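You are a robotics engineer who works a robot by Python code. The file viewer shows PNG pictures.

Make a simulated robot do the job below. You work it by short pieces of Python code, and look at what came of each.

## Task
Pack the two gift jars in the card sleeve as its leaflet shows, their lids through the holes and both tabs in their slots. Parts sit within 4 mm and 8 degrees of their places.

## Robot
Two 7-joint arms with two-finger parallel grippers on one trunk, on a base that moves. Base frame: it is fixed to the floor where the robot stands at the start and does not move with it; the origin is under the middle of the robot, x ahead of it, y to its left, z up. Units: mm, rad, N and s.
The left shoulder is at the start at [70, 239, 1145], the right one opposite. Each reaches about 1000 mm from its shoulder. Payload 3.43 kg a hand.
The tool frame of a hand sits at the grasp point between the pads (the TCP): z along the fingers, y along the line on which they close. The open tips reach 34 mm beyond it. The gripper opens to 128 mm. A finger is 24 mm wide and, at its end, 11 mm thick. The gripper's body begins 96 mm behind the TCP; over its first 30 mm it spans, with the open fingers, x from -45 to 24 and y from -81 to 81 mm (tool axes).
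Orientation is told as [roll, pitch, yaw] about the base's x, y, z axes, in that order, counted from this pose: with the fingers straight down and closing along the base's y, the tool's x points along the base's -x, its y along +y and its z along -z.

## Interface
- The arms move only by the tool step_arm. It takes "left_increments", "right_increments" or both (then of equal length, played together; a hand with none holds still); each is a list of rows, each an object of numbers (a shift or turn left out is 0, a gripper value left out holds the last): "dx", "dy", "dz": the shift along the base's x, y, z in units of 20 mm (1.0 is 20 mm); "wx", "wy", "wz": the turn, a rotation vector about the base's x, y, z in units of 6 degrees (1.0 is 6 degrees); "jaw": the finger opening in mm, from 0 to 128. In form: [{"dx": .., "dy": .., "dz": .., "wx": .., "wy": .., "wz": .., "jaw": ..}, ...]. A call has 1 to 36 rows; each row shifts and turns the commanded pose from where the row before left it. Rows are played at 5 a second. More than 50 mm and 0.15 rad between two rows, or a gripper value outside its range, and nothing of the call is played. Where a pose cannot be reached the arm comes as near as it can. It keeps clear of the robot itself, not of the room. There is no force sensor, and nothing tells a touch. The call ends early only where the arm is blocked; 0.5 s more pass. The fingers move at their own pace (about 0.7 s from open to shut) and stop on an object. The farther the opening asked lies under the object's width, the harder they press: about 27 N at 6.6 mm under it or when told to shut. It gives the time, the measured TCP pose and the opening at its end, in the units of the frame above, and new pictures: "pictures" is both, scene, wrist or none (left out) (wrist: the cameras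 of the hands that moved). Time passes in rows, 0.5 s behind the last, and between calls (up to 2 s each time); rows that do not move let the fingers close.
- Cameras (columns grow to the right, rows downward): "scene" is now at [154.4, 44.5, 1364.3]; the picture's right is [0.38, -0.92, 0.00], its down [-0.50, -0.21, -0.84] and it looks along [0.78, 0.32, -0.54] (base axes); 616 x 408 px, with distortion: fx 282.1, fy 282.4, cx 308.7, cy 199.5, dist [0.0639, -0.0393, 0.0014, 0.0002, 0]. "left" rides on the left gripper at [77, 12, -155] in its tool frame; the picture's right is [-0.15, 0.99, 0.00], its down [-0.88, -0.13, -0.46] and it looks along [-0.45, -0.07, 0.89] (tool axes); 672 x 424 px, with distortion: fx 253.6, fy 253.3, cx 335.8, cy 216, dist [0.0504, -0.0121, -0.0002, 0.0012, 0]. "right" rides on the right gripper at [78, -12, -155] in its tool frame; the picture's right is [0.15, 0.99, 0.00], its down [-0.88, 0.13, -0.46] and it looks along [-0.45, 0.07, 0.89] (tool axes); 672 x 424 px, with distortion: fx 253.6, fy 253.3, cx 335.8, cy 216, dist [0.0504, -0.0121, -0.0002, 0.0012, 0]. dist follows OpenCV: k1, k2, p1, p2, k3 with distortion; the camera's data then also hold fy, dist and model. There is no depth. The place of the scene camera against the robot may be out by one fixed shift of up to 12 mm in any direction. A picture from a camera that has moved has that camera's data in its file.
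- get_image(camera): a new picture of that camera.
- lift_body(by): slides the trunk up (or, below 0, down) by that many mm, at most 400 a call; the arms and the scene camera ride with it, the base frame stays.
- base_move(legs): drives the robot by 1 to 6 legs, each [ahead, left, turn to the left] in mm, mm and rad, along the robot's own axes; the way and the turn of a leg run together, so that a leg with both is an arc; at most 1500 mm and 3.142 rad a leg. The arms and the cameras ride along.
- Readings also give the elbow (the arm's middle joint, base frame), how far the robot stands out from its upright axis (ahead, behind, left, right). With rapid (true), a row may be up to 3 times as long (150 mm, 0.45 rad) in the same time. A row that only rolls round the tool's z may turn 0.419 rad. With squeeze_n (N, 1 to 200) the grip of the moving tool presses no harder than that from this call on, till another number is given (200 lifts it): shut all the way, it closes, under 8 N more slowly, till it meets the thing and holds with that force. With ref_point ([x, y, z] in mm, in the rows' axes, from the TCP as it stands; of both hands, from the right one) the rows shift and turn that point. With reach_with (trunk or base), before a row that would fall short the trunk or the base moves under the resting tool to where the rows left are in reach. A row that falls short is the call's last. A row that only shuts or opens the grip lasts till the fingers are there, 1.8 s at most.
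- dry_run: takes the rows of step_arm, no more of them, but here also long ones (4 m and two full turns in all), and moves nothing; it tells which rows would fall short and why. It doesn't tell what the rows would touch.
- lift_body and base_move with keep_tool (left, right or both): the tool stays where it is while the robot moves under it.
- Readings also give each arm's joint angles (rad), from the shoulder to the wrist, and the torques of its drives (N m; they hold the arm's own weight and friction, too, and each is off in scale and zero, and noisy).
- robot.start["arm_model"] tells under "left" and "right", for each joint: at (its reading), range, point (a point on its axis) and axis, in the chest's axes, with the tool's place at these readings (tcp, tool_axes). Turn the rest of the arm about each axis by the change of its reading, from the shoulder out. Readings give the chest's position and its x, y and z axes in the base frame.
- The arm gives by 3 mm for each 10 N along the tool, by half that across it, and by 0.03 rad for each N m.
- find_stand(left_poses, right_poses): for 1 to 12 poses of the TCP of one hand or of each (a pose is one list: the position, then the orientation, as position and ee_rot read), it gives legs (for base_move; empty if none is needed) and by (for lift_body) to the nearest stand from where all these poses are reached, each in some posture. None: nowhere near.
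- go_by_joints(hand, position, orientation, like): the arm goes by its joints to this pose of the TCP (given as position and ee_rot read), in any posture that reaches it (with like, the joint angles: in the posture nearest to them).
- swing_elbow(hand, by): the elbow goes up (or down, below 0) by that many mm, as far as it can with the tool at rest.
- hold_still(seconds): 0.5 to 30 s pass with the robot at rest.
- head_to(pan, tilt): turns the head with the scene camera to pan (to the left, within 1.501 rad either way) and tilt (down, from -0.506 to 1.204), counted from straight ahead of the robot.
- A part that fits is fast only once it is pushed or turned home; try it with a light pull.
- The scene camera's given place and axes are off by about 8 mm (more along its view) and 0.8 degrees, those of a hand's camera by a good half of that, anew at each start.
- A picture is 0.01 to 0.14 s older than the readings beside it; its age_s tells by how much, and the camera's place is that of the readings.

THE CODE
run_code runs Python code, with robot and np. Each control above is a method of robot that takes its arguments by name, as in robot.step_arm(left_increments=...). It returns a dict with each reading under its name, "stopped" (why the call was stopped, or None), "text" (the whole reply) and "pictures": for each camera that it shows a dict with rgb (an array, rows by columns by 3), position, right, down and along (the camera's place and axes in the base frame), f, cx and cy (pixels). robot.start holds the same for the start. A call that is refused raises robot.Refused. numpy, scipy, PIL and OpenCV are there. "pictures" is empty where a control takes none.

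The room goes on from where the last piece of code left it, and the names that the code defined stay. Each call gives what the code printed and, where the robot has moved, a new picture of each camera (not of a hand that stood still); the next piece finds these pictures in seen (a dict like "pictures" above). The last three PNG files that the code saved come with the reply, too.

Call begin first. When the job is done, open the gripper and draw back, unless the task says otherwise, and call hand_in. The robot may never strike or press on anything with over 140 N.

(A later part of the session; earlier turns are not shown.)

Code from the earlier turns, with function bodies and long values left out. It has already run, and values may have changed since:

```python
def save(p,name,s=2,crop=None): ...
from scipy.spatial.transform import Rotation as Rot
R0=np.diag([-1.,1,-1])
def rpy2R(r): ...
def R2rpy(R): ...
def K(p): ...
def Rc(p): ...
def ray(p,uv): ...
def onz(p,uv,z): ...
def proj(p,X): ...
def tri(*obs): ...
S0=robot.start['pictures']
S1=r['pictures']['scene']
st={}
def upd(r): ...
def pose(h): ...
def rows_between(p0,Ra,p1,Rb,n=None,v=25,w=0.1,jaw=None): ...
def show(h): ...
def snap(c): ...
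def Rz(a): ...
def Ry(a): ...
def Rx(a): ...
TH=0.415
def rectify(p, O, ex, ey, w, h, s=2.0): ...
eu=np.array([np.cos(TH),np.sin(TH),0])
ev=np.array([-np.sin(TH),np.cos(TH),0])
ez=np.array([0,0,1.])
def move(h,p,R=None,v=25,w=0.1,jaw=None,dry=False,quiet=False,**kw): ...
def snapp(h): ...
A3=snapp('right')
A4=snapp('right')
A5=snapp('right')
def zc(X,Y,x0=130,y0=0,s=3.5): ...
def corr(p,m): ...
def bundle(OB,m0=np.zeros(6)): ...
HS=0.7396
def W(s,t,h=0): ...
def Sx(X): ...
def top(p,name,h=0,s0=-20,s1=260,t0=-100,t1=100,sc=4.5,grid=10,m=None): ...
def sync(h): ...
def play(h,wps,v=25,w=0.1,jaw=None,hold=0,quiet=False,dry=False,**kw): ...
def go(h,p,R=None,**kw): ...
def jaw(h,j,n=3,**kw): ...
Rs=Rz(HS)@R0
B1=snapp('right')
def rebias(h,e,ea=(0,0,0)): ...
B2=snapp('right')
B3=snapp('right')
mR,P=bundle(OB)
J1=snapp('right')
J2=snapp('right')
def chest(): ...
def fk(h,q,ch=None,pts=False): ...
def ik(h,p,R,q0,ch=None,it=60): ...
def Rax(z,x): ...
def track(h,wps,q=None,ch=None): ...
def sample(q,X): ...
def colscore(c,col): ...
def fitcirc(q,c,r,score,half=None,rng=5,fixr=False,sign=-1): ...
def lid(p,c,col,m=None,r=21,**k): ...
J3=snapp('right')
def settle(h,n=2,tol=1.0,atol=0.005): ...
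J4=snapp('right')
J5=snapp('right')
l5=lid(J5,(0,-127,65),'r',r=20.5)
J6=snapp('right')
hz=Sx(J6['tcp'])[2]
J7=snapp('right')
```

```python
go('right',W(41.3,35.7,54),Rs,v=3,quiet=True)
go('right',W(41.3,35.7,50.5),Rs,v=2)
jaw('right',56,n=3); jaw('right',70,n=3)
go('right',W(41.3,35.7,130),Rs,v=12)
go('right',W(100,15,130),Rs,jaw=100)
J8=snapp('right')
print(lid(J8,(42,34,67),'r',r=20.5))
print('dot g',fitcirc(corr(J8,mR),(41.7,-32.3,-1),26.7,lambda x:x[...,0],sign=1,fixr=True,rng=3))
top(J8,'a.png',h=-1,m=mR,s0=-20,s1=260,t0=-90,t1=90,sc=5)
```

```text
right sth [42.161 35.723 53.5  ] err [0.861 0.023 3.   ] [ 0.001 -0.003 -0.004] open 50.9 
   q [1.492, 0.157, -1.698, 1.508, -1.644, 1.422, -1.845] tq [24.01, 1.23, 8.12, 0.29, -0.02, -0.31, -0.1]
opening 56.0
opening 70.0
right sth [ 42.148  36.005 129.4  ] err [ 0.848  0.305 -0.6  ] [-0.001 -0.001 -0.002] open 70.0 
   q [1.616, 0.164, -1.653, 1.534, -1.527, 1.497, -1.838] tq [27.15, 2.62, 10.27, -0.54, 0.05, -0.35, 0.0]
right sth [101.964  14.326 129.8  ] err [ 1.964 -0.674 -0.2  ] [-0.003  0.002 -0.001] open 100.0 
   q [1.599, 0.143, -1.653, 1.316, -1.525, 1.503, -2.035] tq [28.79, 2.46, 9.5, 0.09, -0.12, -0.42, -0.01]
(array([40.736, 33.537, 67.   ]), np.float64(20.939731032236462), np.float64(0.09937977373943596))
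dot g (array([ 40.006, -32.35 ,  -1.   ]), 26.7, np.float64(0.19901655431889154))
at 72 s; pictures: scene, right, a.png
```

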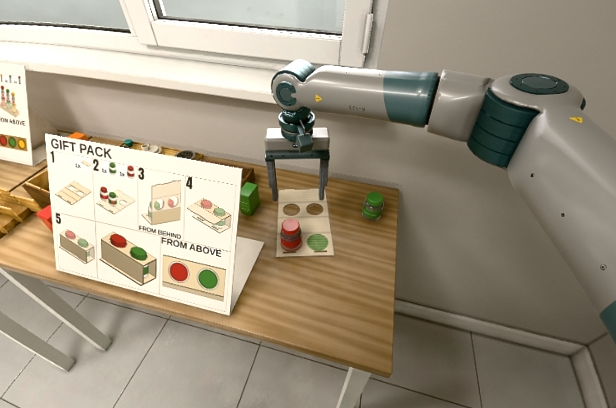

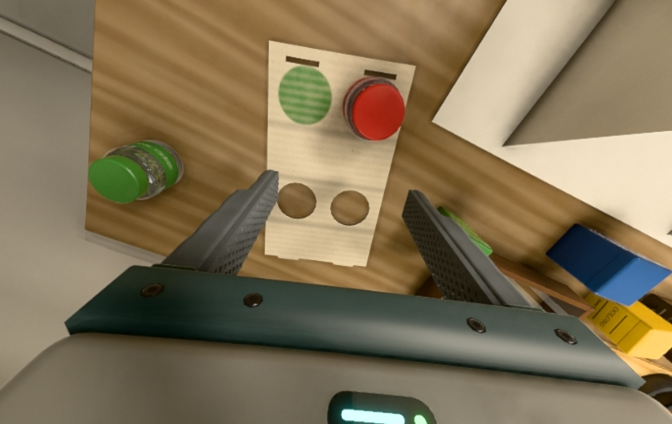

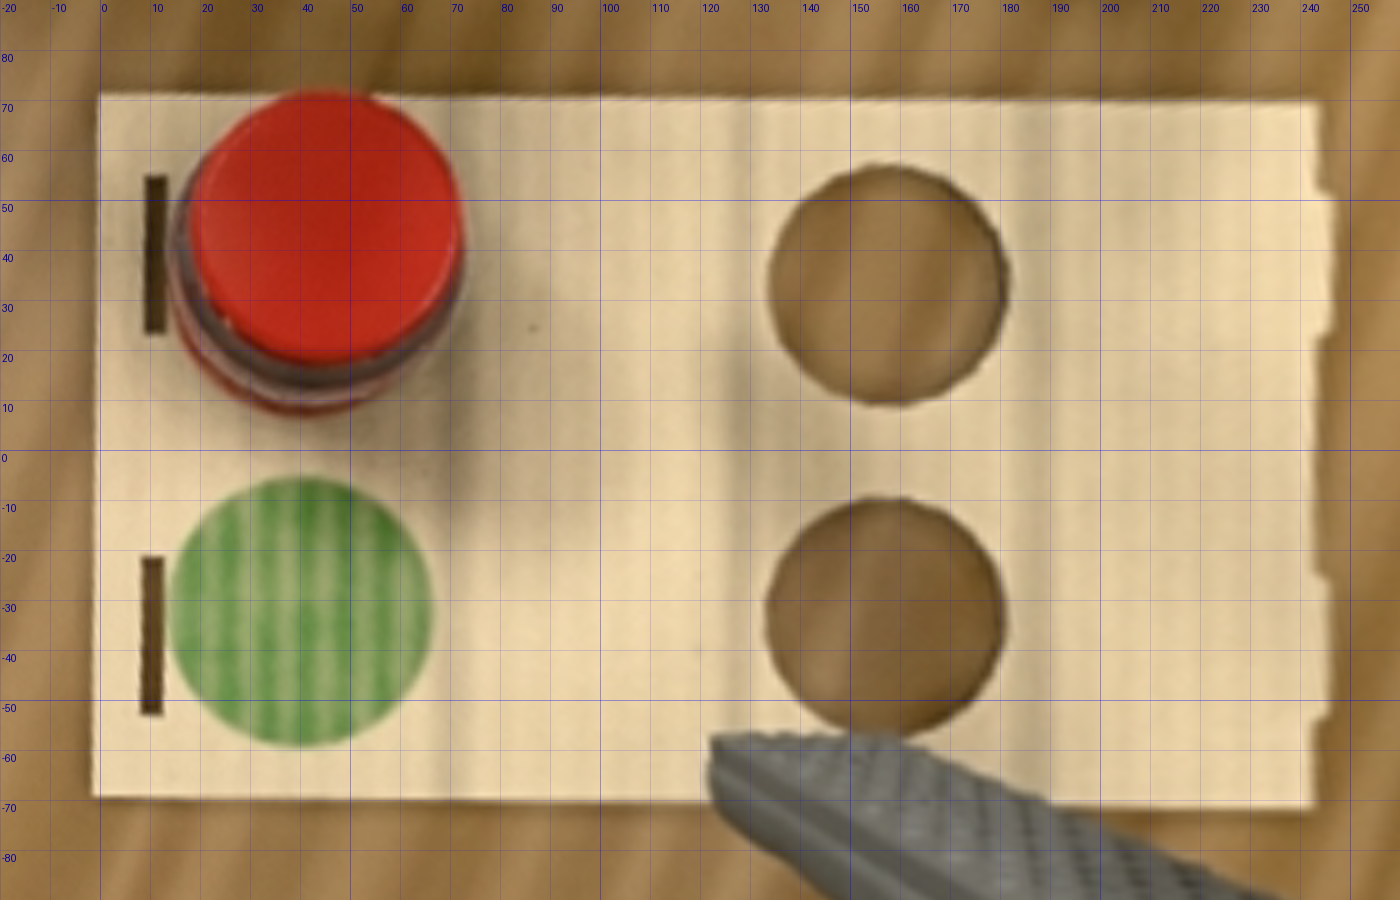

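```python
sc=seen['scene']
def UV(X): return np.array([X@eu,X@ev,X[2]])
def onu(p,uv,u):
    o,d=ray(p,uv); return o+d*(u-o@eu)/(d@eu)
print('table far corner',UV(onz(corr(J2,mR),(257,209),761)))
# skirting foot on floor
for uv in [(400,315),(500,337),(575,354)]: print('floor',UV(onz(sc,uv,0)))
for uv in [(575,354),(590,380),(604,405)]: print('right wall',UV(onz(sc,uv,0)))
for u in (960,1000,1040,1080,1110):
    print(u,UV(onu(sc,(380,114),u)),UV(onu(S1,(440,151),u)),UV(onu(S0['scene'],(294,153),u)))
print(UV(W(134,-189,0)),UV(W(246,70,0)),UV(W(246,-70,0)))
```

```text
table far corner [1012.406  -85.228  761.   ]
floor [1017.879 -260.022    0.   ]
floor [1035.551 -695.836    0.   ]
floor [1040.934 -998.638    0.   ]
right wall [1040.934 -998.638    0.   ]
right wall [  940.683 -1024.92      0.   ]
right wall [  850.617 -1051.063     0.   ]
960 [ 960.       3.933 1029.368] [ 960.       2.446 1020.305] [ 960.       6.733 1021.917]
1000 [1000.       3.801 1010.253] [1000.       1.301 1003.565] [1000.       8.145 1004.814]
1040 [1040.       3.669  991.138] [1040.       0.157  986.825] [1040.       9.557  987.711]
1080 [1080.       3.537  972.022] [1080.      -0.988  970.086] [1080.      10.969  970.608]
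1110 [1110.       3.438  957.686] [1110.      -1.847  957.531] [1110.      12.027  957.781]
[877.228 -20.437 765.   ] [900.777 260.758 765.   ] [945.427 128.069 765.   ]
at 72 s; pictures: none, as the robot has not moved
```

```python
Rw=Rz(TH+0.1)@R0
go('right',W(133.3,-189,125),Rw,jaw=80)
J9=snapp('right'); lg=lid(J9,(133,-189,65),'g',r=20.5); print(lg)
go('right',W(133.0,-188.7,50),Rw,v=10)
jaw('right',0,n=7,squeeze_n=18)
J10=snapp('right'); print(lid(J10,(133,-189,65),'g',r=20.5))
save(J10,'a.png',5,(220,130,470,310))
```

```text
right sth [ 135.927 -189.252  127.7  ] err [ 2.627 -0.252  2.7  ] [0.    0.004 0.004] open 80.1 
   q [1.59, 0.483, -1.649, 1.356, -1.536, 1.504, -2.117] tq [28.51, 2.16, 9.25, -0.36, -0.1, -0.35, -0.02]
(array([ 133.77 , -188.334,   65.   ]), np.float64(20.90229647904256), np.float64(0.0974072134925521))
right sth [ 133.734 -189.282   51.   ] err [ 0.734 -0.582  1.   ] [-0.001  0.002  0.004] open 80.1 
   q [1.494, 0.469, -1.696, 1.328, -1.597, 1.396, -2.121] tq [29.01, 1.72, 9.61, 0.31, 0.03, -0.52, -0.01]
opening 51.2
(array([ 132.257, -190.368,   65.   ]), np.float64(20.710648886584945), np.float64(0.0026221309367358003))
at 79 s; pictures: scene, right, a.png
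```

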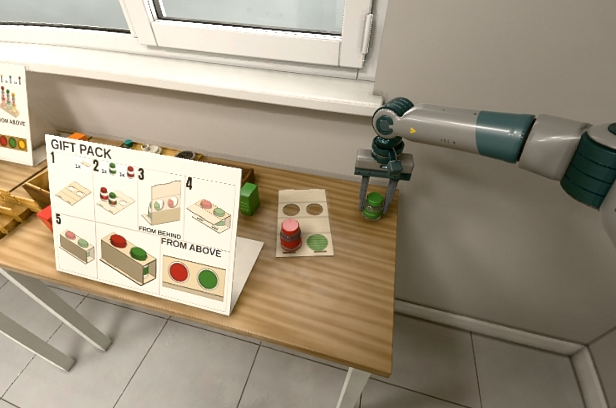

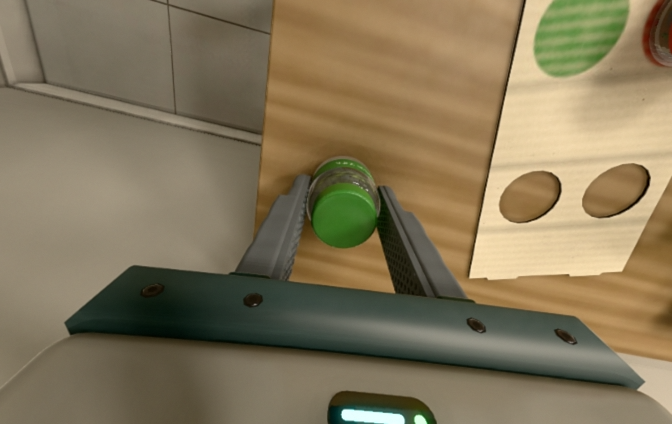

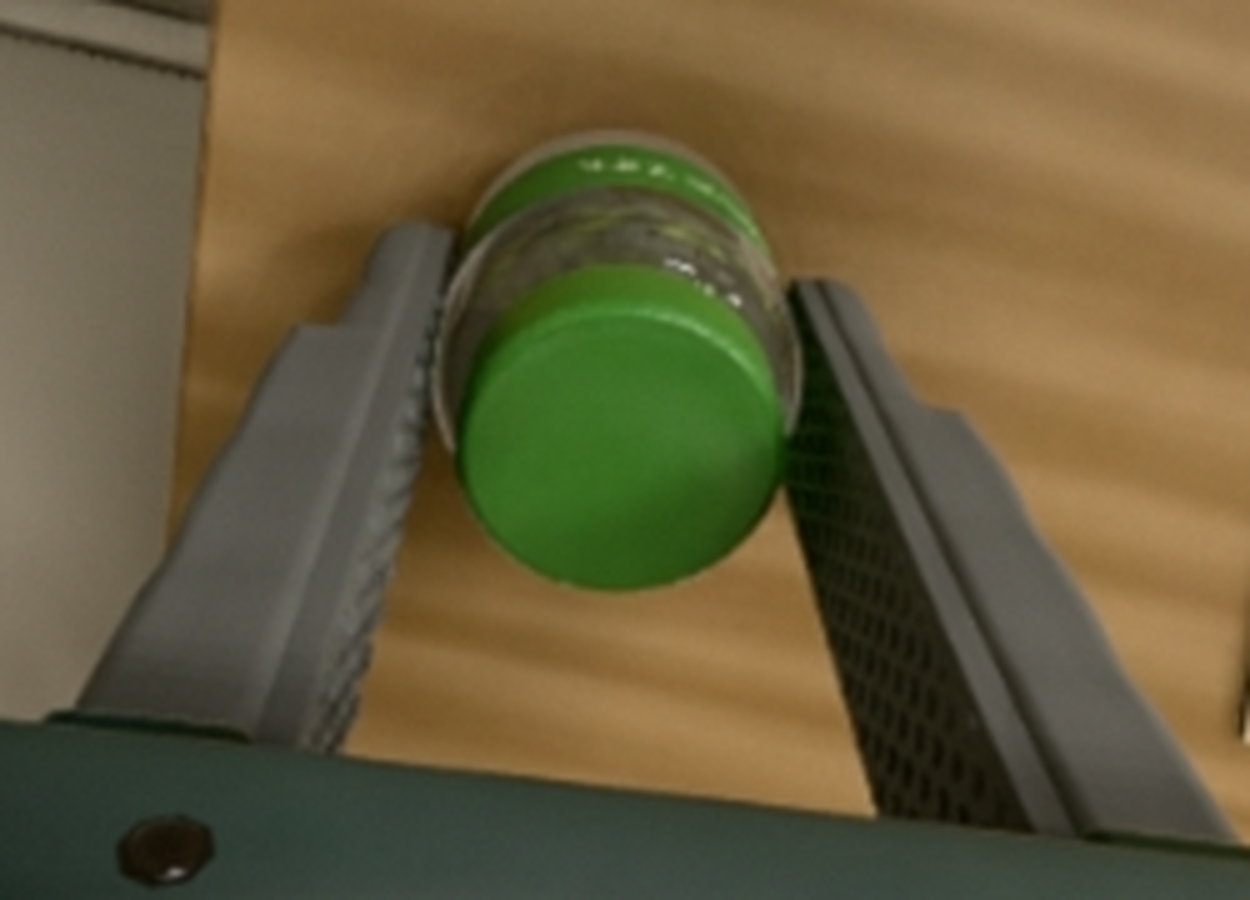

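```python
Rg=Rz(HS-np.pi/2)@R0
go('right',W(133,-188.7,80),Rw,v=10,quiet=True)
go('right',W(50,-130,80),Rw,v=20,quiet=True)
go('right',W(42,-110,80),Rg,v=20,w=0.13,quiet=True)
go('right',W(41.7,-36,75),Rg,v=12)
go('right',W(41.7,-35,58),Rg,v=6)
J11=snapp('right')
print(lid(J11,(42,-33,65+7.5),'g',r=20.5))
print(lid(J11,(42,33.8,67.5),'r',r=20.5))
top(J11,'a.png',h=-1,m=mR,s0=-20,s1=130,t0=-110,t1=90,sc=6)
```

```text
right sth [ 42.371 -35.265  74.1  ] err [ 0.671  0.735 -0.9  ] [-0.006 -0.     0.003] open 51.2 
   q [1.525, 0.312, -1.677, 1.625, -1.62, 1.456, -0.323] tq [26.77, 1.94, 10.44, 0.25, -0.07, -0.55, -0.08]
right sth [ 42.326 -34.276  57.5  ] err [ 0.626  0.724 -0.5  ] [-0.007  0.     0.003] open 51.2 
   q [1.501, 0.307, -1.689, 1.613, -1.642, 1.436, -0.325] tq [26.28, 2.13, 9.63, 0.07, -0.04, -0.53, -0.02]
(array([ 41.797, -35.737,  72.5  ]), np.float64(20.42832216367635), np.float64(0.01679557767777773))
(array([41.788, 33.423, 67.5  ]), np.float64(20.47454662002977), np.float64(0.08090240870674492))
at 88 s; pictures: scene, right, a.png
```

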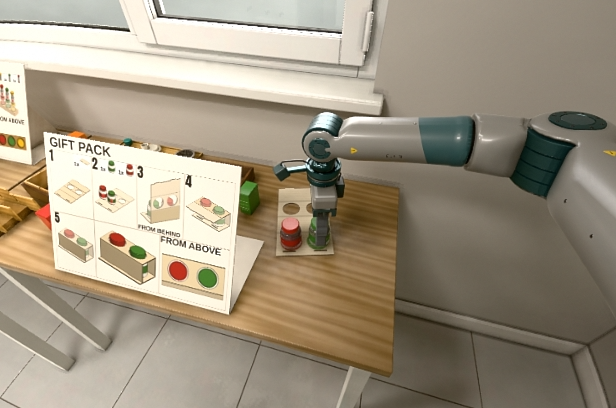

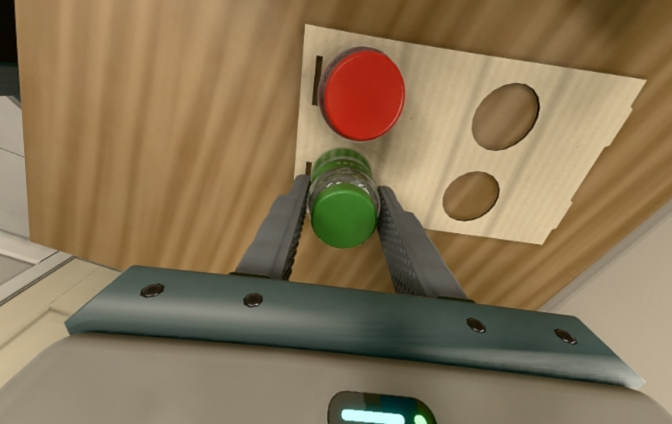

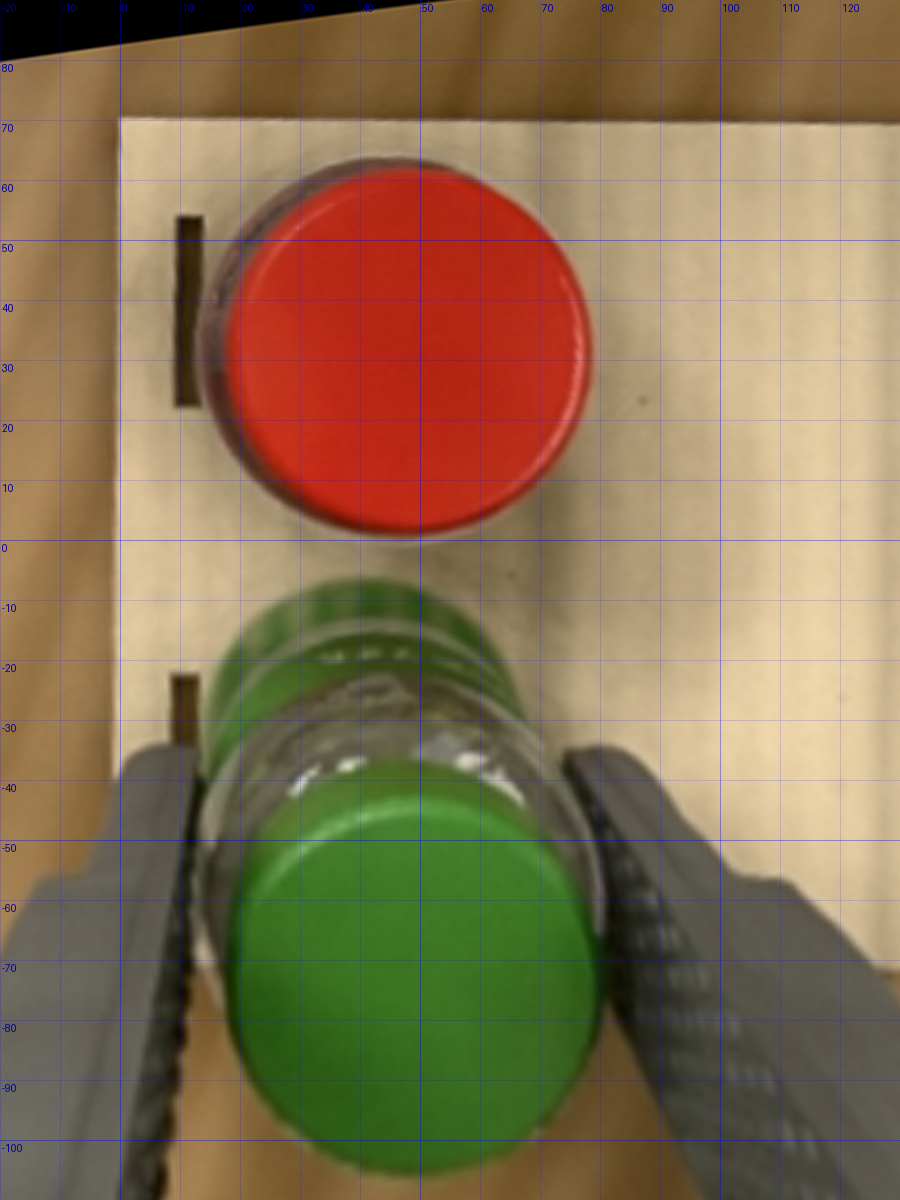

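```python
go('right',W(41.0,-32.4,55.5),Rg,v=3,quiet=True)
go('right',W(41.0,-32.4,51),Rg,v=2)
jaw('right',56,n=3); jaw('right',70,n=3)
go('right',W(41,-32.4,125),Rg,v=12,quiet=True)
go('right',W(60,-50,130),Rz(HS-0.8)@R0,jaw=110,quiet=True)
go('right',W(110,10,130),Rs)
J12=snapp('right')
print(lid(J12,(42,34,67.5),'r',r=20.5));print(lid(J12,(42,-33,67.5),'g',r=20.5))
for t in (33,-33): print('hole',fitcirc(corr(J12,mR),(157,t,-1),24,lambda x:x[...,1],sign=1,rng=3))
top(J12,'a.png',h=-1,m=mR,s0=-20,s1=260,t0=-90,t1=90,sc=5)
```

```text
right sth [ 41.542 -32.613  52.3  ] err [ 0.542 -0.213  1.3  ] [-0.006 -0.     0.003] open 51.2 
   q [1.494, 0.302, -1.693, 1.609, -1.651, 1.431, -0.319] tq [25.02, 1.11, 9.91, 0.73, -0.08, -0.74, -0.01]
opening 56.3
opening 70.4
right sth [109.001  10.614 130.5  ] err [-0.999  0.614  0.5  ] [0.001 0.001 0.001] open 110.4 
   q [1.578, 0.148, -1.614, 1.3, -1.555, 1.525, -2.058] tq [27.86, 2.42, 9.75, 0.59, -0.11, -0.5, -0.08]
(array([42.175, 32.577, 67.5  ]), np.float64(20.789216442932876), np.float64(0.09862465154849076))
(array([ 41.038, -32.587,  67.5  ]), np.float64(21.186721592645313), np.float64(0.098502216821581))
hole (array([158.965,  32.102,  -1.   ]), np.float64(24.135606259417177), np.float64(0.10852647336445287))
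hole (array([158.191, -34.318,  -1.   ]), np.float64(24.11770106763175), np.float64(0.09467339099236405))
at 97 s; pictures: scene, right, a.png
```

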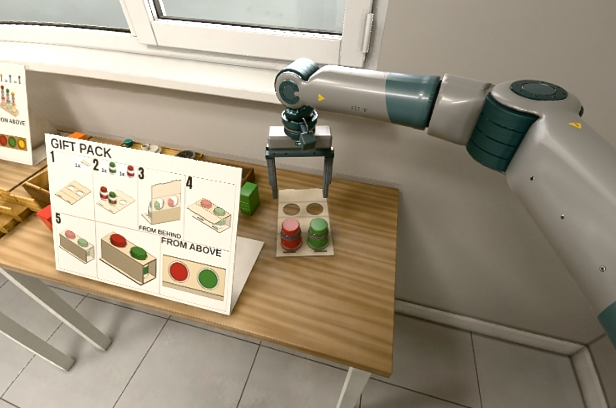

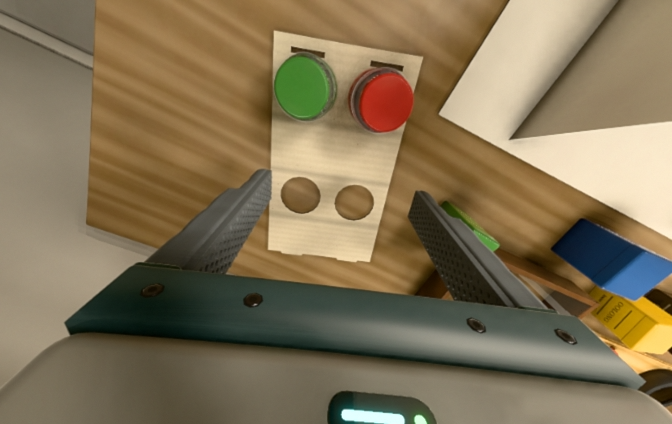

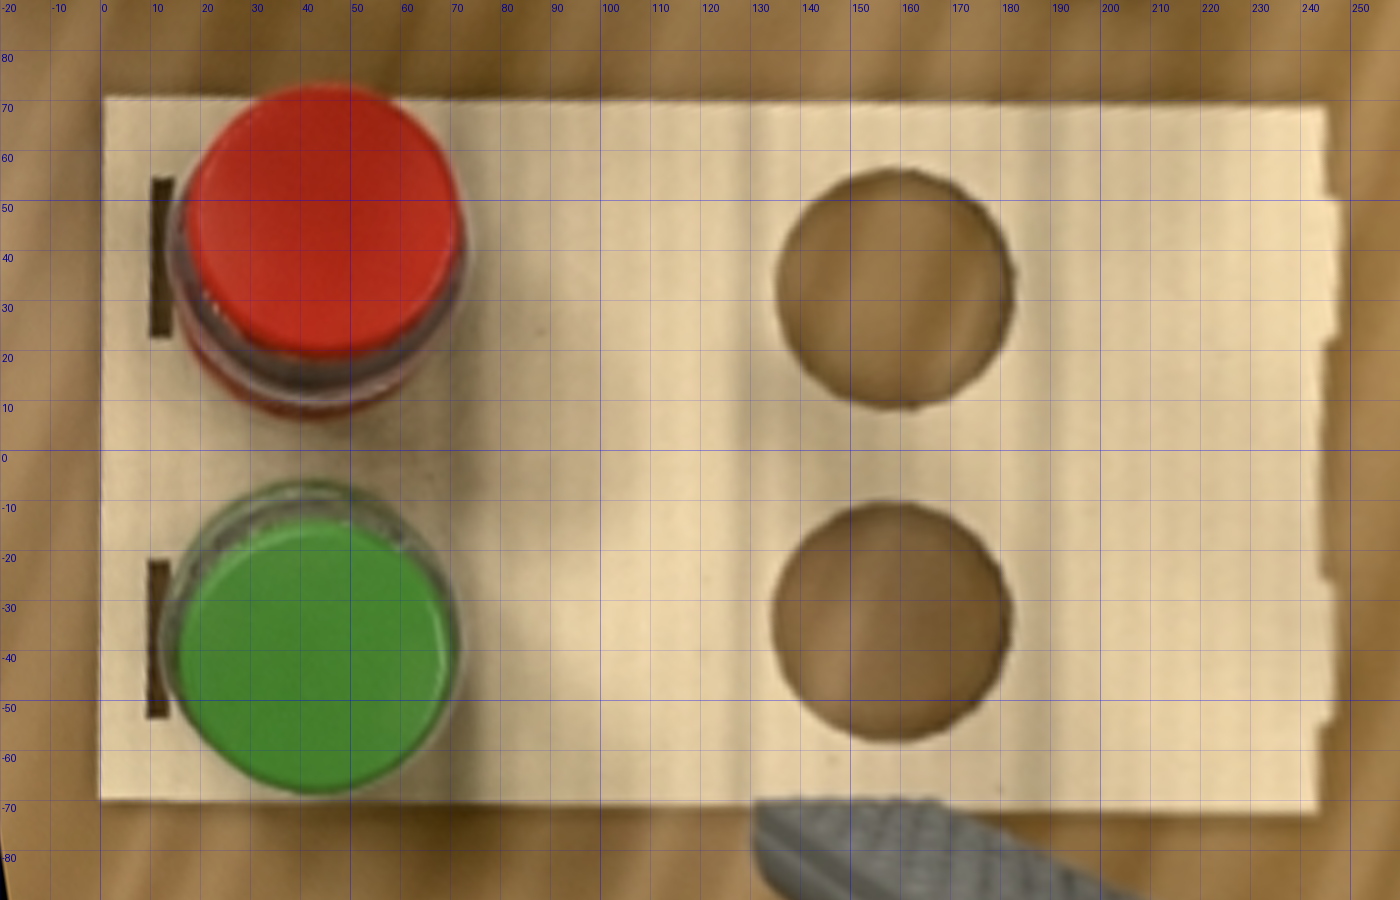

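```python
C0=W(0,0.5,0); C0[2]=761; HS=0.729
es=np.array([np.cos(HS),np.sin(HS),0]); et=np.array([-np.sin(HS),np.cos(HS),0])
Rs=Rz(HS)@R0; Rf=Rz(HS-np.pi)@R0
def Rt_(a): return Rot.from_rotvec(-et*a).as_matrix()   # folding rotation
def arc(th,s=157.5,h=34,s0=71,h0=2.5):
    c=W(s0,0,h0); return c+Rt_(th)@(W(s,0,h)-c),Rt_(th)@Rf
wp=[(W(100,-20,150),Rz(HS-np.pi/2)@R0),(W(100,-20,150),Rf),(W(115,0,75),Rf)]+[arc(np.radians(a)) for a in (0,15,30,45,60,75,90)]
track('right',wp);
play('right',wp,dry=True,v=80,w=0.4)
```

```text
[ 1.602  0.217 -1.62   1.373 -1.532  1.536 -0.472] err 0.000 elbow [ -82. -305.  397.] wrist [100. -20. 386.]
[ 1.615  0.216 -1.642  1.373 -1.516  1.52   1.098] err 0.000 elbow [ -82. -304.  401.] wrist [100. -20. 386.]
[ 1.515  0.144 -1.688  1.251 -1.584  1.435  1.055] err 0.000 elbow [ -78. -274.  357.] wrist [115.   0. 311.]
[ 1.453  0.055 -1.699  0.987 -1.595  1.394  0.886] err 0.000 elbow [ -77. -236.  330.] wrist [158.   0. 270.]
[ 1.513  0.173 -1.763  1.368 -1.837  1.261  1.212] err 0.000 elbow [ -80. -287.  354.] wrist [ 85.   0. 283.]
[ 1.544  0.232 -1.827  1.651 -2.162  1.248  1.532] err 0.000 elbow [ -84. -312.  365.] wrist [ 12.   0. 277.]
[ 1.532  0.25  -1.892  1.86  -2.513  1.364  1.797] err 0.000 elbow [ -86. -320.  358.] wrist [-57.   0. 253.]
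[ 1.498  0.225 -1.997  1.991 -2.842  1.554  1.99 ] err 0.000 elbow [ -85. -311.  340.] wrist [-117.    0.  211.]
[ 1.746 -0.12  -2.517  2.034 -2.842  1.698  2.63 ] err 0.000 elbow [ -79. -174.  432.] wrist [-165.    0.  155.]
[ 1.64  -0.246 -2.546  1.988 -2.842  1.987  2.763] err 0.144 elbow [ -85. -122.  386.] wrist [-205.   34.  111.]
right hand would fall short: row 16 (row 16: joint 3, 5 at its end (1 is at the shoulder); short by 16.0 mm and 0.192 rad; another posture of the arm reaches the last pose; with reach_with the robot looks for a place from which the rows are in reach)
at 97 s; pictures: scene
```

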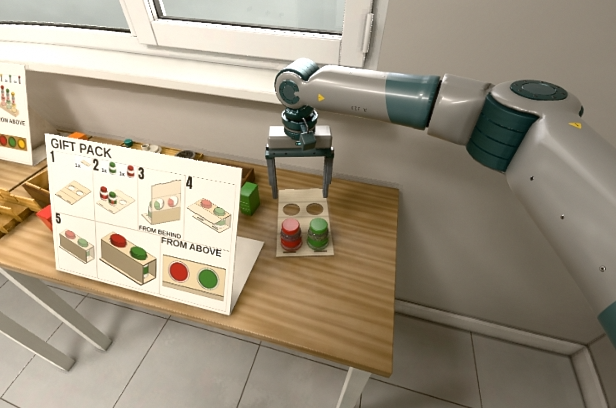

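```python
cp,cR=chest()
for dz in (-150,-250):
    print('dz',dz)
    q=np.array(st['right_joint angles'])
    for f in np.linspace(0,1,6): q,e=ik('right',*pose('right'),q,(cp+ez*dz*f,cR))
    track('right',wp,q,(cp+ez*dz,cR))
```

```text
dz -150
[ 1.835  0.193 -1.595  1.287 -1.329  1.669 -0.523] err 0.000 elbow [ -95. -294.  345.] wrist [100. -20. 386.]
[ 1.907  0.186 -1.722  1.286 -1.23   1.583  1.021] err 0.000 elbow [-102. -291.  371.] wrist [100. -20. 386.]
[ 1.806  0.137 -1.768  1.249 -1.297  1.493  1.023] err 0.000 elbow [ -87. -271.  328.] wrist [115.   0. 311.]
[ 1.729  0.066 -1.791  1.041 -1.328  1.473  0.89 ] err 0.000 elbow [ -78. -241.  295.] wrist [158.   0. 270.]
[ 1.82   0.17  -1.838  1.397 -1.531  1.29   1.169] err 0.000 elbow [ -90. -285.  332.] wrist [ 85.   0. 283.]
[ 1.895  0.222 -1.899  1.684 -1.818  1.204  1.488] err 0.000 elbow [-102. -308.  360.] wrist [ 12.   0. 277.]
[ 1.928  0.234 -1.954  1.919 -2.158  1.264  1.812] err 0.000 elbow [-107. -313.  371.] wrist [-57.   0. 253.]
[ 1.914  0.203 -2.02   2.098 -2.482  1.459  2.069] err 0.000 elbow [-102. -301.  365.] wrist [-117.    0.  211.]
[ 1.866  0.129 -2.127  2.205 -2.765  1.73   2.242] err 0.000 elbow [ -91. -271.  343.] wrist [-165.    0.  155.]
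[ 1.933 -0.115 -2.423  2.226 -2.842  1.966  2.606] err 0.000 elbow [ -96. -173.  362.] wrist [-197.    0.   89.]
dz -250
[ 1.974  0.142 -1.574  1.125 -1.228  1.788 -0.606] err 0.000 elbow [-111. -271.  303.] wrist [100. -20. 386.]
[ 2.058  0.134 -1.742  1.125 -1.092  1.691  0.922] err 0.000 elbow [-124. -267.  331.] wrist [100. -20. 386.]
[ 1.963  0.104 -1.782  1.147 -1.148  1.586  0.949] err 0.000 elbow [-105. -256.  292.] wrist [115.   0. 311.]
[ 1.881  0.037 -1.811  0.961 -1.188  1.569  0.831] err 0.000 elbow [ -92. -228.  258.] wrist [158.   0. 270.]
[ 1.982  0.15  -1.843  1.324 -1.356  1.357  1.077] err 0.000 elbow [-110. -276.  298.] wrist [ 85.   0. 283.]
[ 2.076  0.213 -1.896  1.62  -1.601  1.216  1.366] err 0.000 elbow [-130. -302.  331.] wrist [ 12.   0. 277.]
[ 2.143  0.233 -1.952  1.871 -1.92   1.196  1.7  ] err 0.000 elbow [-145. -310.  354.] wrist [-57.   0. 253.]
[ 2.16   0.213 -2.003  2.078 -2.252  1.334  2.009] err 0.000 elbow [-146. -303.  359.] wrist [-117.    0.  211.]
[ 2.133  0.146 -2.082  2.228 -2.54   1.587  2.242] err 0.000 elbow [-135. -275.  349.] wrist [-165.    0.  155.]
[ 2.071  0.034 -2.207  2.302 -2.78   1.897  2.4  ] err 0.000 elbow [-117. -231.  323.] wrist [-197.    0.   89.]
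at 97 s; pictures: none, as the robot has not moved
```

```python
play('right',wp[:2],w=0.15,jaw=56)
r=upd(robot.lift_body(by=-150,keep_tool='right')); print(r['text'])
r=upd(robot.swing_elbow(hand='right',by=-110)); show('right'); print(Sx(st['right_elbow']))
sync('left'); print(Sx(pose('right')[0]))
r=upd(robot.head_to(pan=0.0,tilt=0.7))
play('right',wp[2:],dry=True,v=80,w=0.4)
```

```text
right sth [100.365 -20.942 151.   ] err [ 0.365 -0.942  1.   ] [-0.001  0.001  0.001] open 56.5 
   q [1.635, 0.222, -1.663, 1.386, -1.497, 1.506, 1.103] tq [28.41, 1.78, 10.1, -0.94, -0.01, -0.3, 0.0]
clock: 105.2
left_position: [9.5, 671.5, 982.1]
left_ee_rot: [-0.003, -0.304, 1.093]
left_opening: 127.9
left_joint angles: [0.949, 2.211, -0.639, 2.199, 1.927, -1.415, 0.606]
left_joint torques: [-4.41, 10.9, 8.69, -2.43, -0.21, 0.21, -0.03]
left_elbow: [-305.2, 425.0, 1158.2]
right_position: [671.3, 436.2, 912.5]
right_ee_rot: [0.003, -0.002, -2.413]
right_opening: 56.5
right_joint angles: [1.819, 0.199, -1.56, 1.299, -1.353, 1.693, 1.056]
right_joint torques: [27.21, 2.66, 9.21, -1.39, -0.01, -0.53, -0.05]
right_elbow: [710.9, 102.1, 1102.3]
trunk travel left (down, up): [-475.0, 465.0]
robot x, y, heading: [152.5, 30.8, 0.674]
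stands out: [762.0, 299.0, 674.0, 361.0]
chest position: [152.1, 31.4, 997.5]
chest axes: [[0.7816, 0.6237, -0.0026], [-0.6237, 0.7816, -0.0019], [0.0009, 0.0031, 1.0]]
head pan, tilt: [0.002, 0.749]
right [671.  436.2 912. ] [ 0.001 -0.002 -2.413] open 56.5 q [1.569, 0.138, -1.103, 1.295, -1.71, 2.018, 1.07] tq [28.86, 1.03, 8.46, 1.34, -0.13, -0.37, -0.09] elb [710.6, 129.2, 1006.7]
[ -75.966 -274.671  245.7  ]
[ 98.999 -19.319 151.   ]
every row is in reach
at 108 s; pictures: scene, right, left
```

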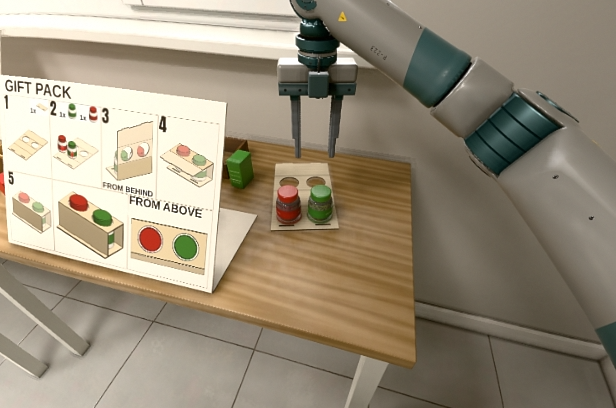

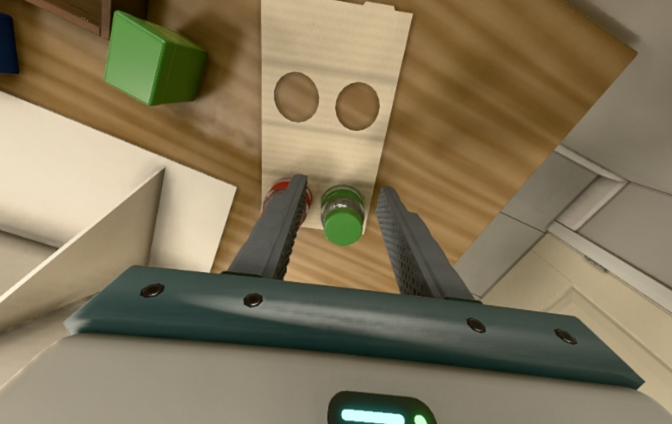

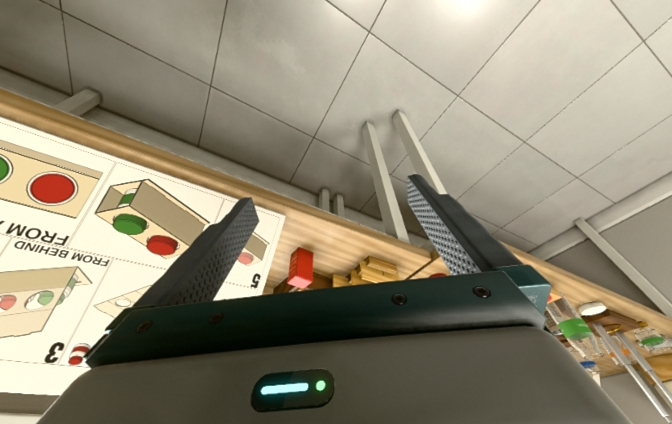

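```python
def holes(p,h=2.5):
    out=[fitcirc(corr(p,mR),(157.5,t,h),24,lambda x:x[...,1],sign=1,rng=3,fixr=True) for t in (33.2,-33.2)]
    print('holes',out[0][0],out[1][0]); return out
K0=snapp('right'); holes(K0)
go('right',W(115,0,75),Rf,v=15,jaw=52)
K1=snapp('right'); holes(K1)
go('right',W(157.5,0,44),Rf,v=10)
K2=snapp('right'); holes(K2)
top(K2,'a.png',h=2.5,m=mR,s0=90,s1=260,t0=-90,t1=90,sc=6)
```

```text
holes [156.306  34.598   2.5  ] [156.428 -32.284   2.5  ]
right sth [114.901  -2.415  76.7  ] err [-0.099 -2.415  1.7  ] [-0.006 -0.    -0.   ] open 52.3 
   q [1.609, 0.148, -1.41, 1.258, -1.585, 1.744, 1.056] tq [28.28, 2.77, 8.94, 0.28, -0.12, -0.58, -0.01]
holes [154.569  35.675   2.5  ] [154.751 -30.865   2.5  ]
right sth [157.515  -0.788  45.5  ] err [ 0.015 -0.788  1.5  ] [-0.005  0.001 -0.   ] open 52.3 
   q [1.583, 0.08, -1.438, 1.051, -1.627, 1.695, 0.911] tq [28.76, 1.97, 8.41, 0.34, -0.09, -0.54, -0.14]
holes [156.868  35.6     2.5  ] [156.969 -31.065   2.5  ]
at 111 s; pictures: scene, right, a.png
```

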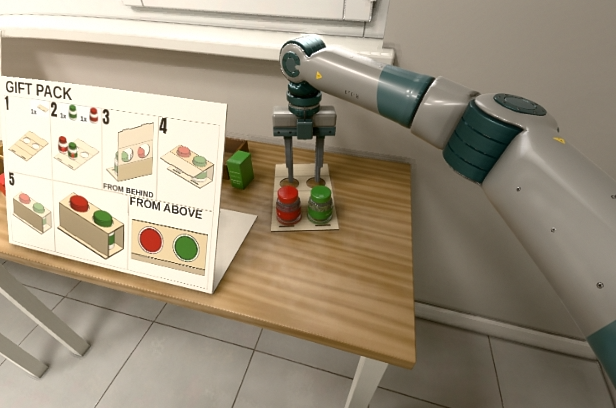

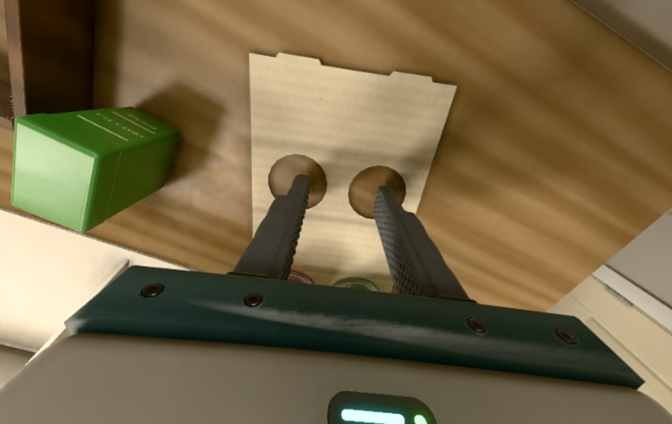

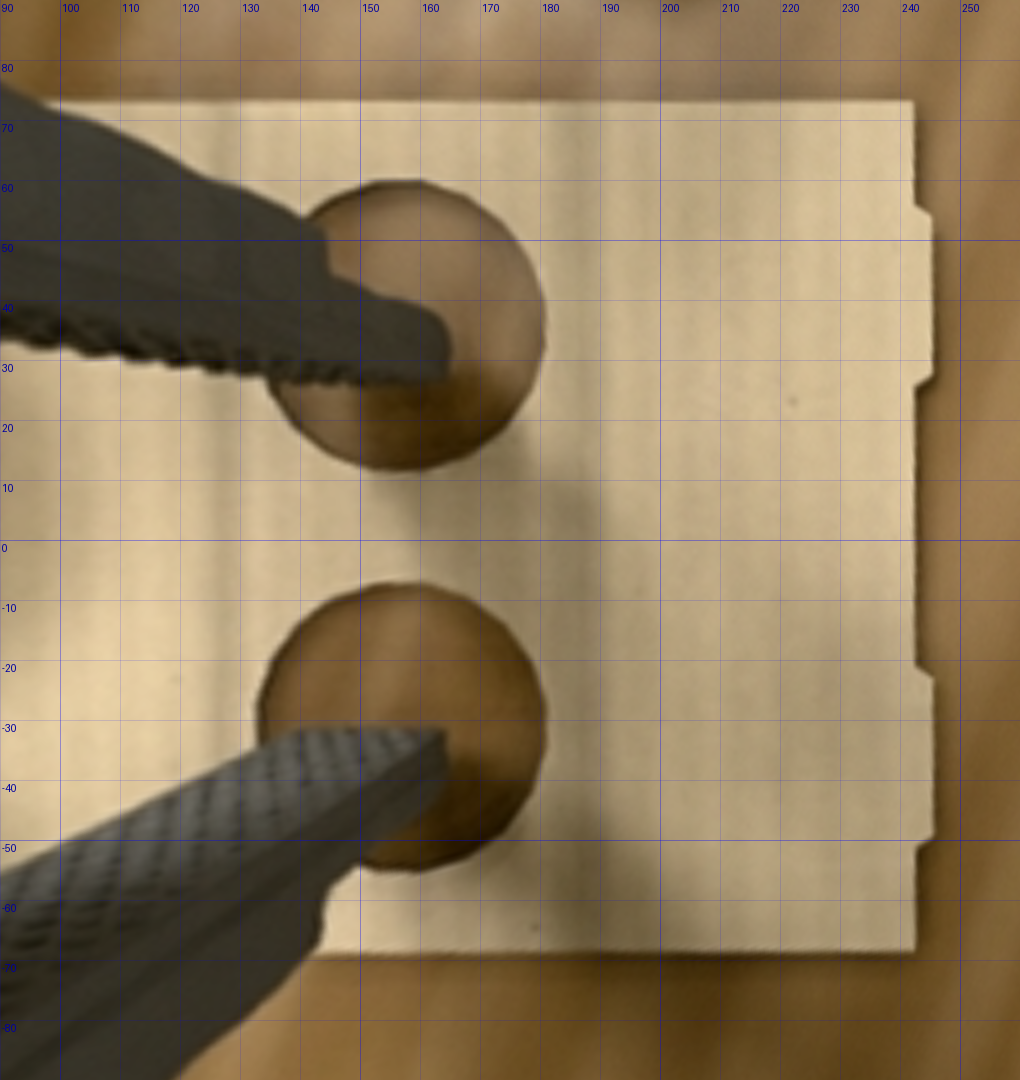

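```python
rebias('right',(-1.0,-3.6,0.8),(-0.004,0,0))
go('right',W(157.5,0,40),Rf,v=3,jaw=40)
for h in (37,35.5,34.5,33.5):
    go('right',W(157.5,0,h),Rf,v=2,quiet=True); print(h,Sx(pose('right')[0]),st['right_joint torques'])
K3=snapp('right'); holes(K3)
top(K3,'a.png',h=2.5,m=mR,s0=90,s1=260,t0=-90,t1=90,sc=6)
```

```text
right sth [158.957   5.03   39.3  ] err [ 1.457  5.03  -0.7  ] [ 0.001 -0.     0.001] open 40.4 
   q [1.576, 0.073, -1.442, 1.044, -1.634, 1.681, 0.913] tq [30.6, 2.68, 7.88, 0.13, -0.12, -0.53, 0.0]
37 [159.927   4.164  36.7  ] [29.62, 2.95, 7.79, 0.48, -0.21, -0.57, 0.03]
35.5 [158.763   3.461  35.2  ] [29.49, 2.62, 8.47, 0.38, -0.14, -0.51, -0.06]
34.5 [159.175   2.422  33.6  ] [29.39, 2.68, 8.35, 0.31, -0.11, -0.56, -0.06]
33.5 [157.553   4.809  34.   ] [29.54, 1.96, 8.55, 0.6, -0.07, -0.51, -0.06]
holes [155.688  35.671   2.5  ] [155.748 -30.8     2.5  ]
at 114 s; pictures: scene, right, a.png
```

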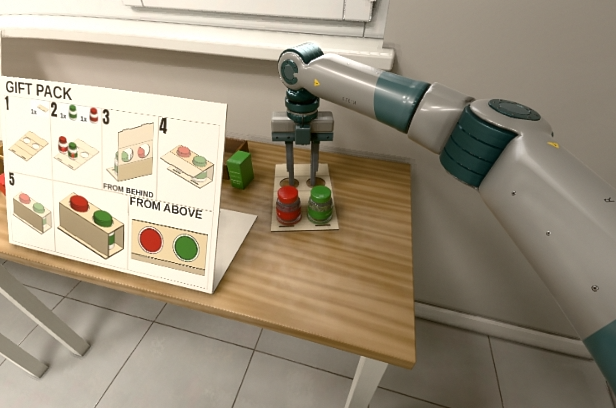

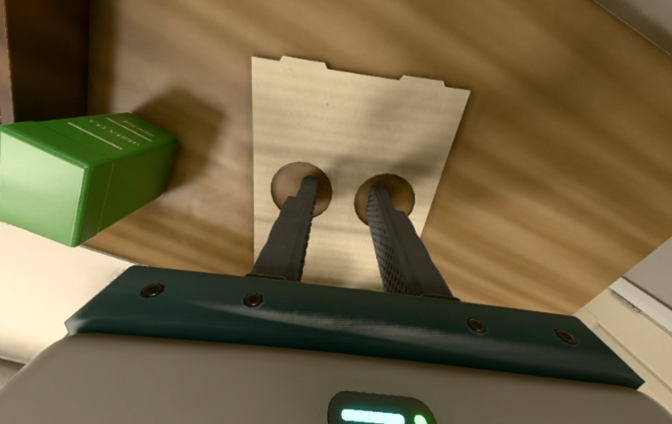

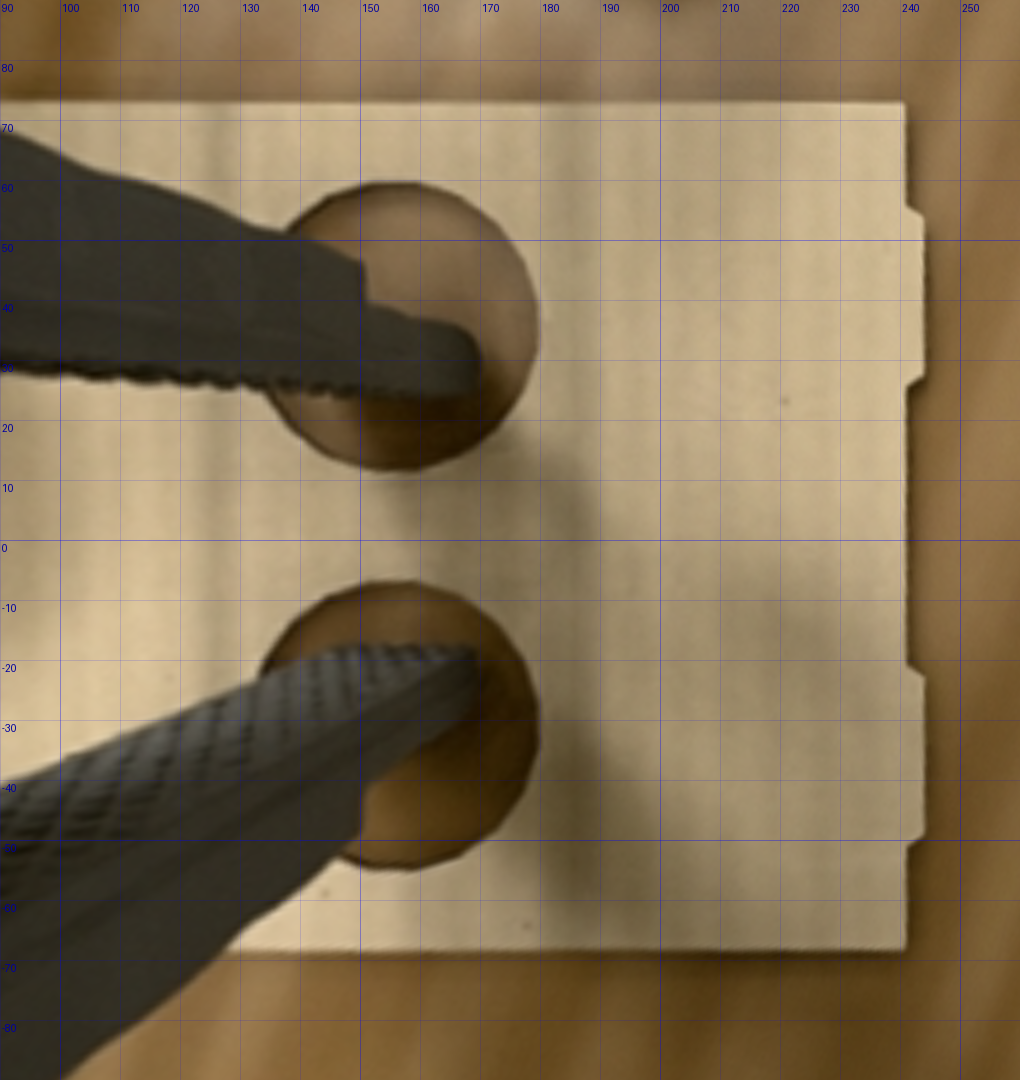

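```python
rebias('right',(1.7,0.4,0))
go('right',W(157.5,0,35),Rf,v=2,quiet=True)
go('right',W(157.5,0,33.5),Rf,v=2,quiet=True)
for h in (32.5,31.5,30.5):
    go('right',W(157.5,0,h),Rf,v=2,quiet=True); print(h,Sx(pose('right')[0]),st['right_joint torques'])
    if st['right_joint torques'][0]<28.3: break
K4=snapp('right'); holes(K4)
top(K4,'a.png',h=2.5,m=mR,s0=120,s1=200,t0=-60,t1=60,sc=8)
```

```text
32.5 [156.445   3.117  32.9  ] [28.07, 2.36, 8.04, 0.21, -0.14, -0.53, -0.08]
holes [155.906  35.888   2.5  ] [156.029 -30.671   2.5  ]
at 116 s; pictures: scene, a.png
```

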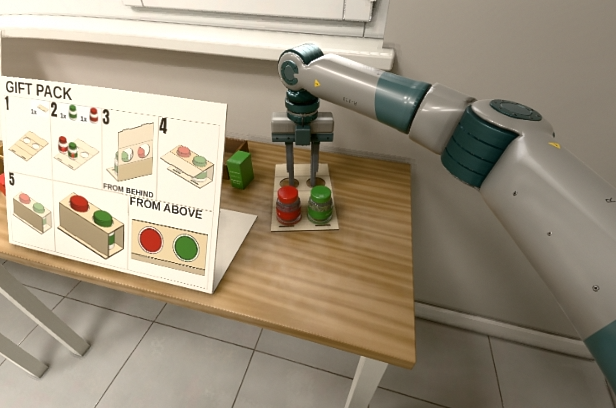

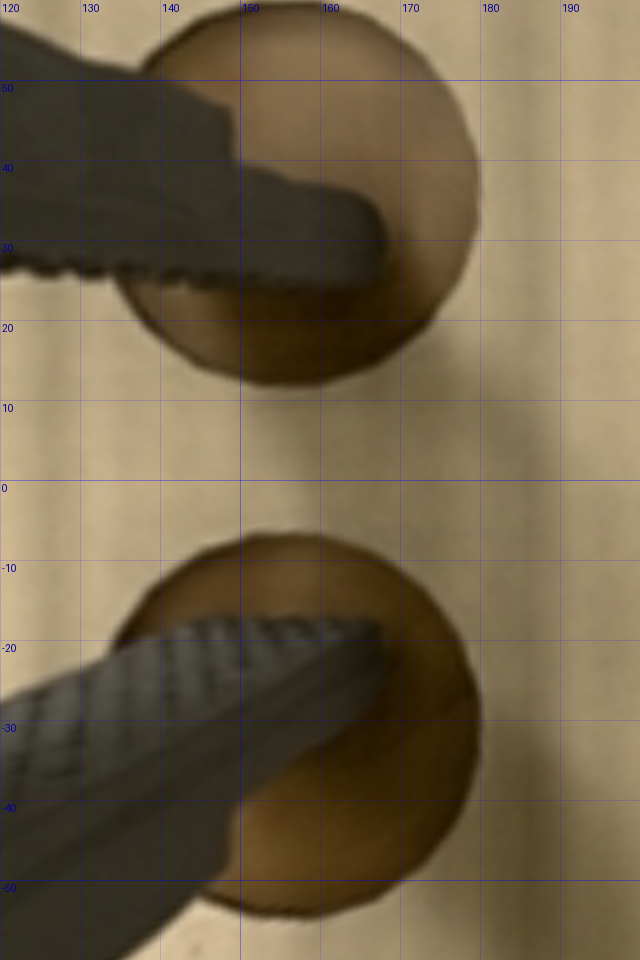

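```python
go('right',W(157.5,0,32),Rf,v=2,quiet=True); print(st['right_joint torques'])
jaw('right',15,n=8,squeeze_n=10); print(Sx(pose('right')[0]),st['right_joint torques'])
K5=snapp('right')
top(K5,'a.png',h=2.5,m=mR,s0=120,s1=260,t0=-80,t1=80,sc=6)
```

```text
[28.12, 1.78, 7.52, -0.04, -0.04, -0.36, -0.07]
opening 24.6
[156.237   3.035  32.8  ] [26.25, 2.14, 7.0, 0.38, -0.07, -0.36, -0.12]
at 120 s; pictures: scene, right, a.png
```

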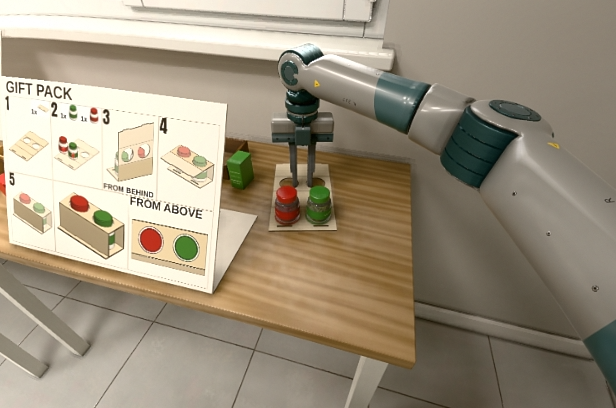

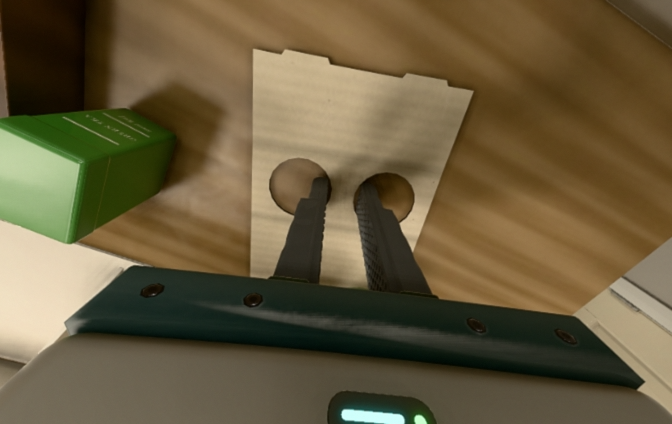

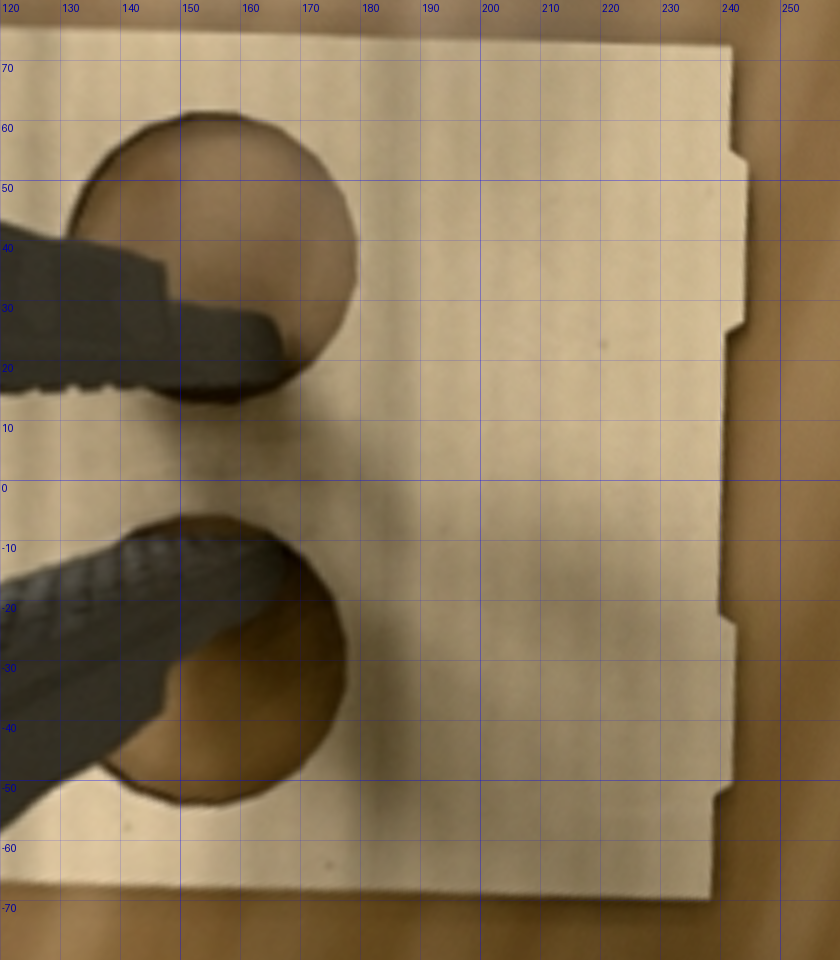

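```python
da=-0.025
es2=Rz(da)@es; et2=Rz(da)@et
p00=W(157.5,0,32.8); c00=W(157.5,0,2.0)-86*es2
def arc2(deg):
    Q=Rot.from_rotvec(-et2*np.radians(deg)).as_matrix(); return c00+Q@(p00-c00),Q@Rf
play('right',[arc2(a) for a in (1,2.5,4,6,8,10,12)])
K6=snapp('right'); sc=snap('scene')
save(sc,'a.png',6,(220,90,400,250))
```

```text
right sth [147.494   3.604  49.3  ] err [-1.726  3.397 -0.707] [-0.001  0.002  0.002] open 24.3 
   q [1.588, 0.168, -1.468, 1.344, -1.768, 1.588, 1.108] tq [29.29, 2.17, 9.91, -0.04, -0.16, -0.49, -0.09]
at 122 s; pictures: scene, right, a.png
```

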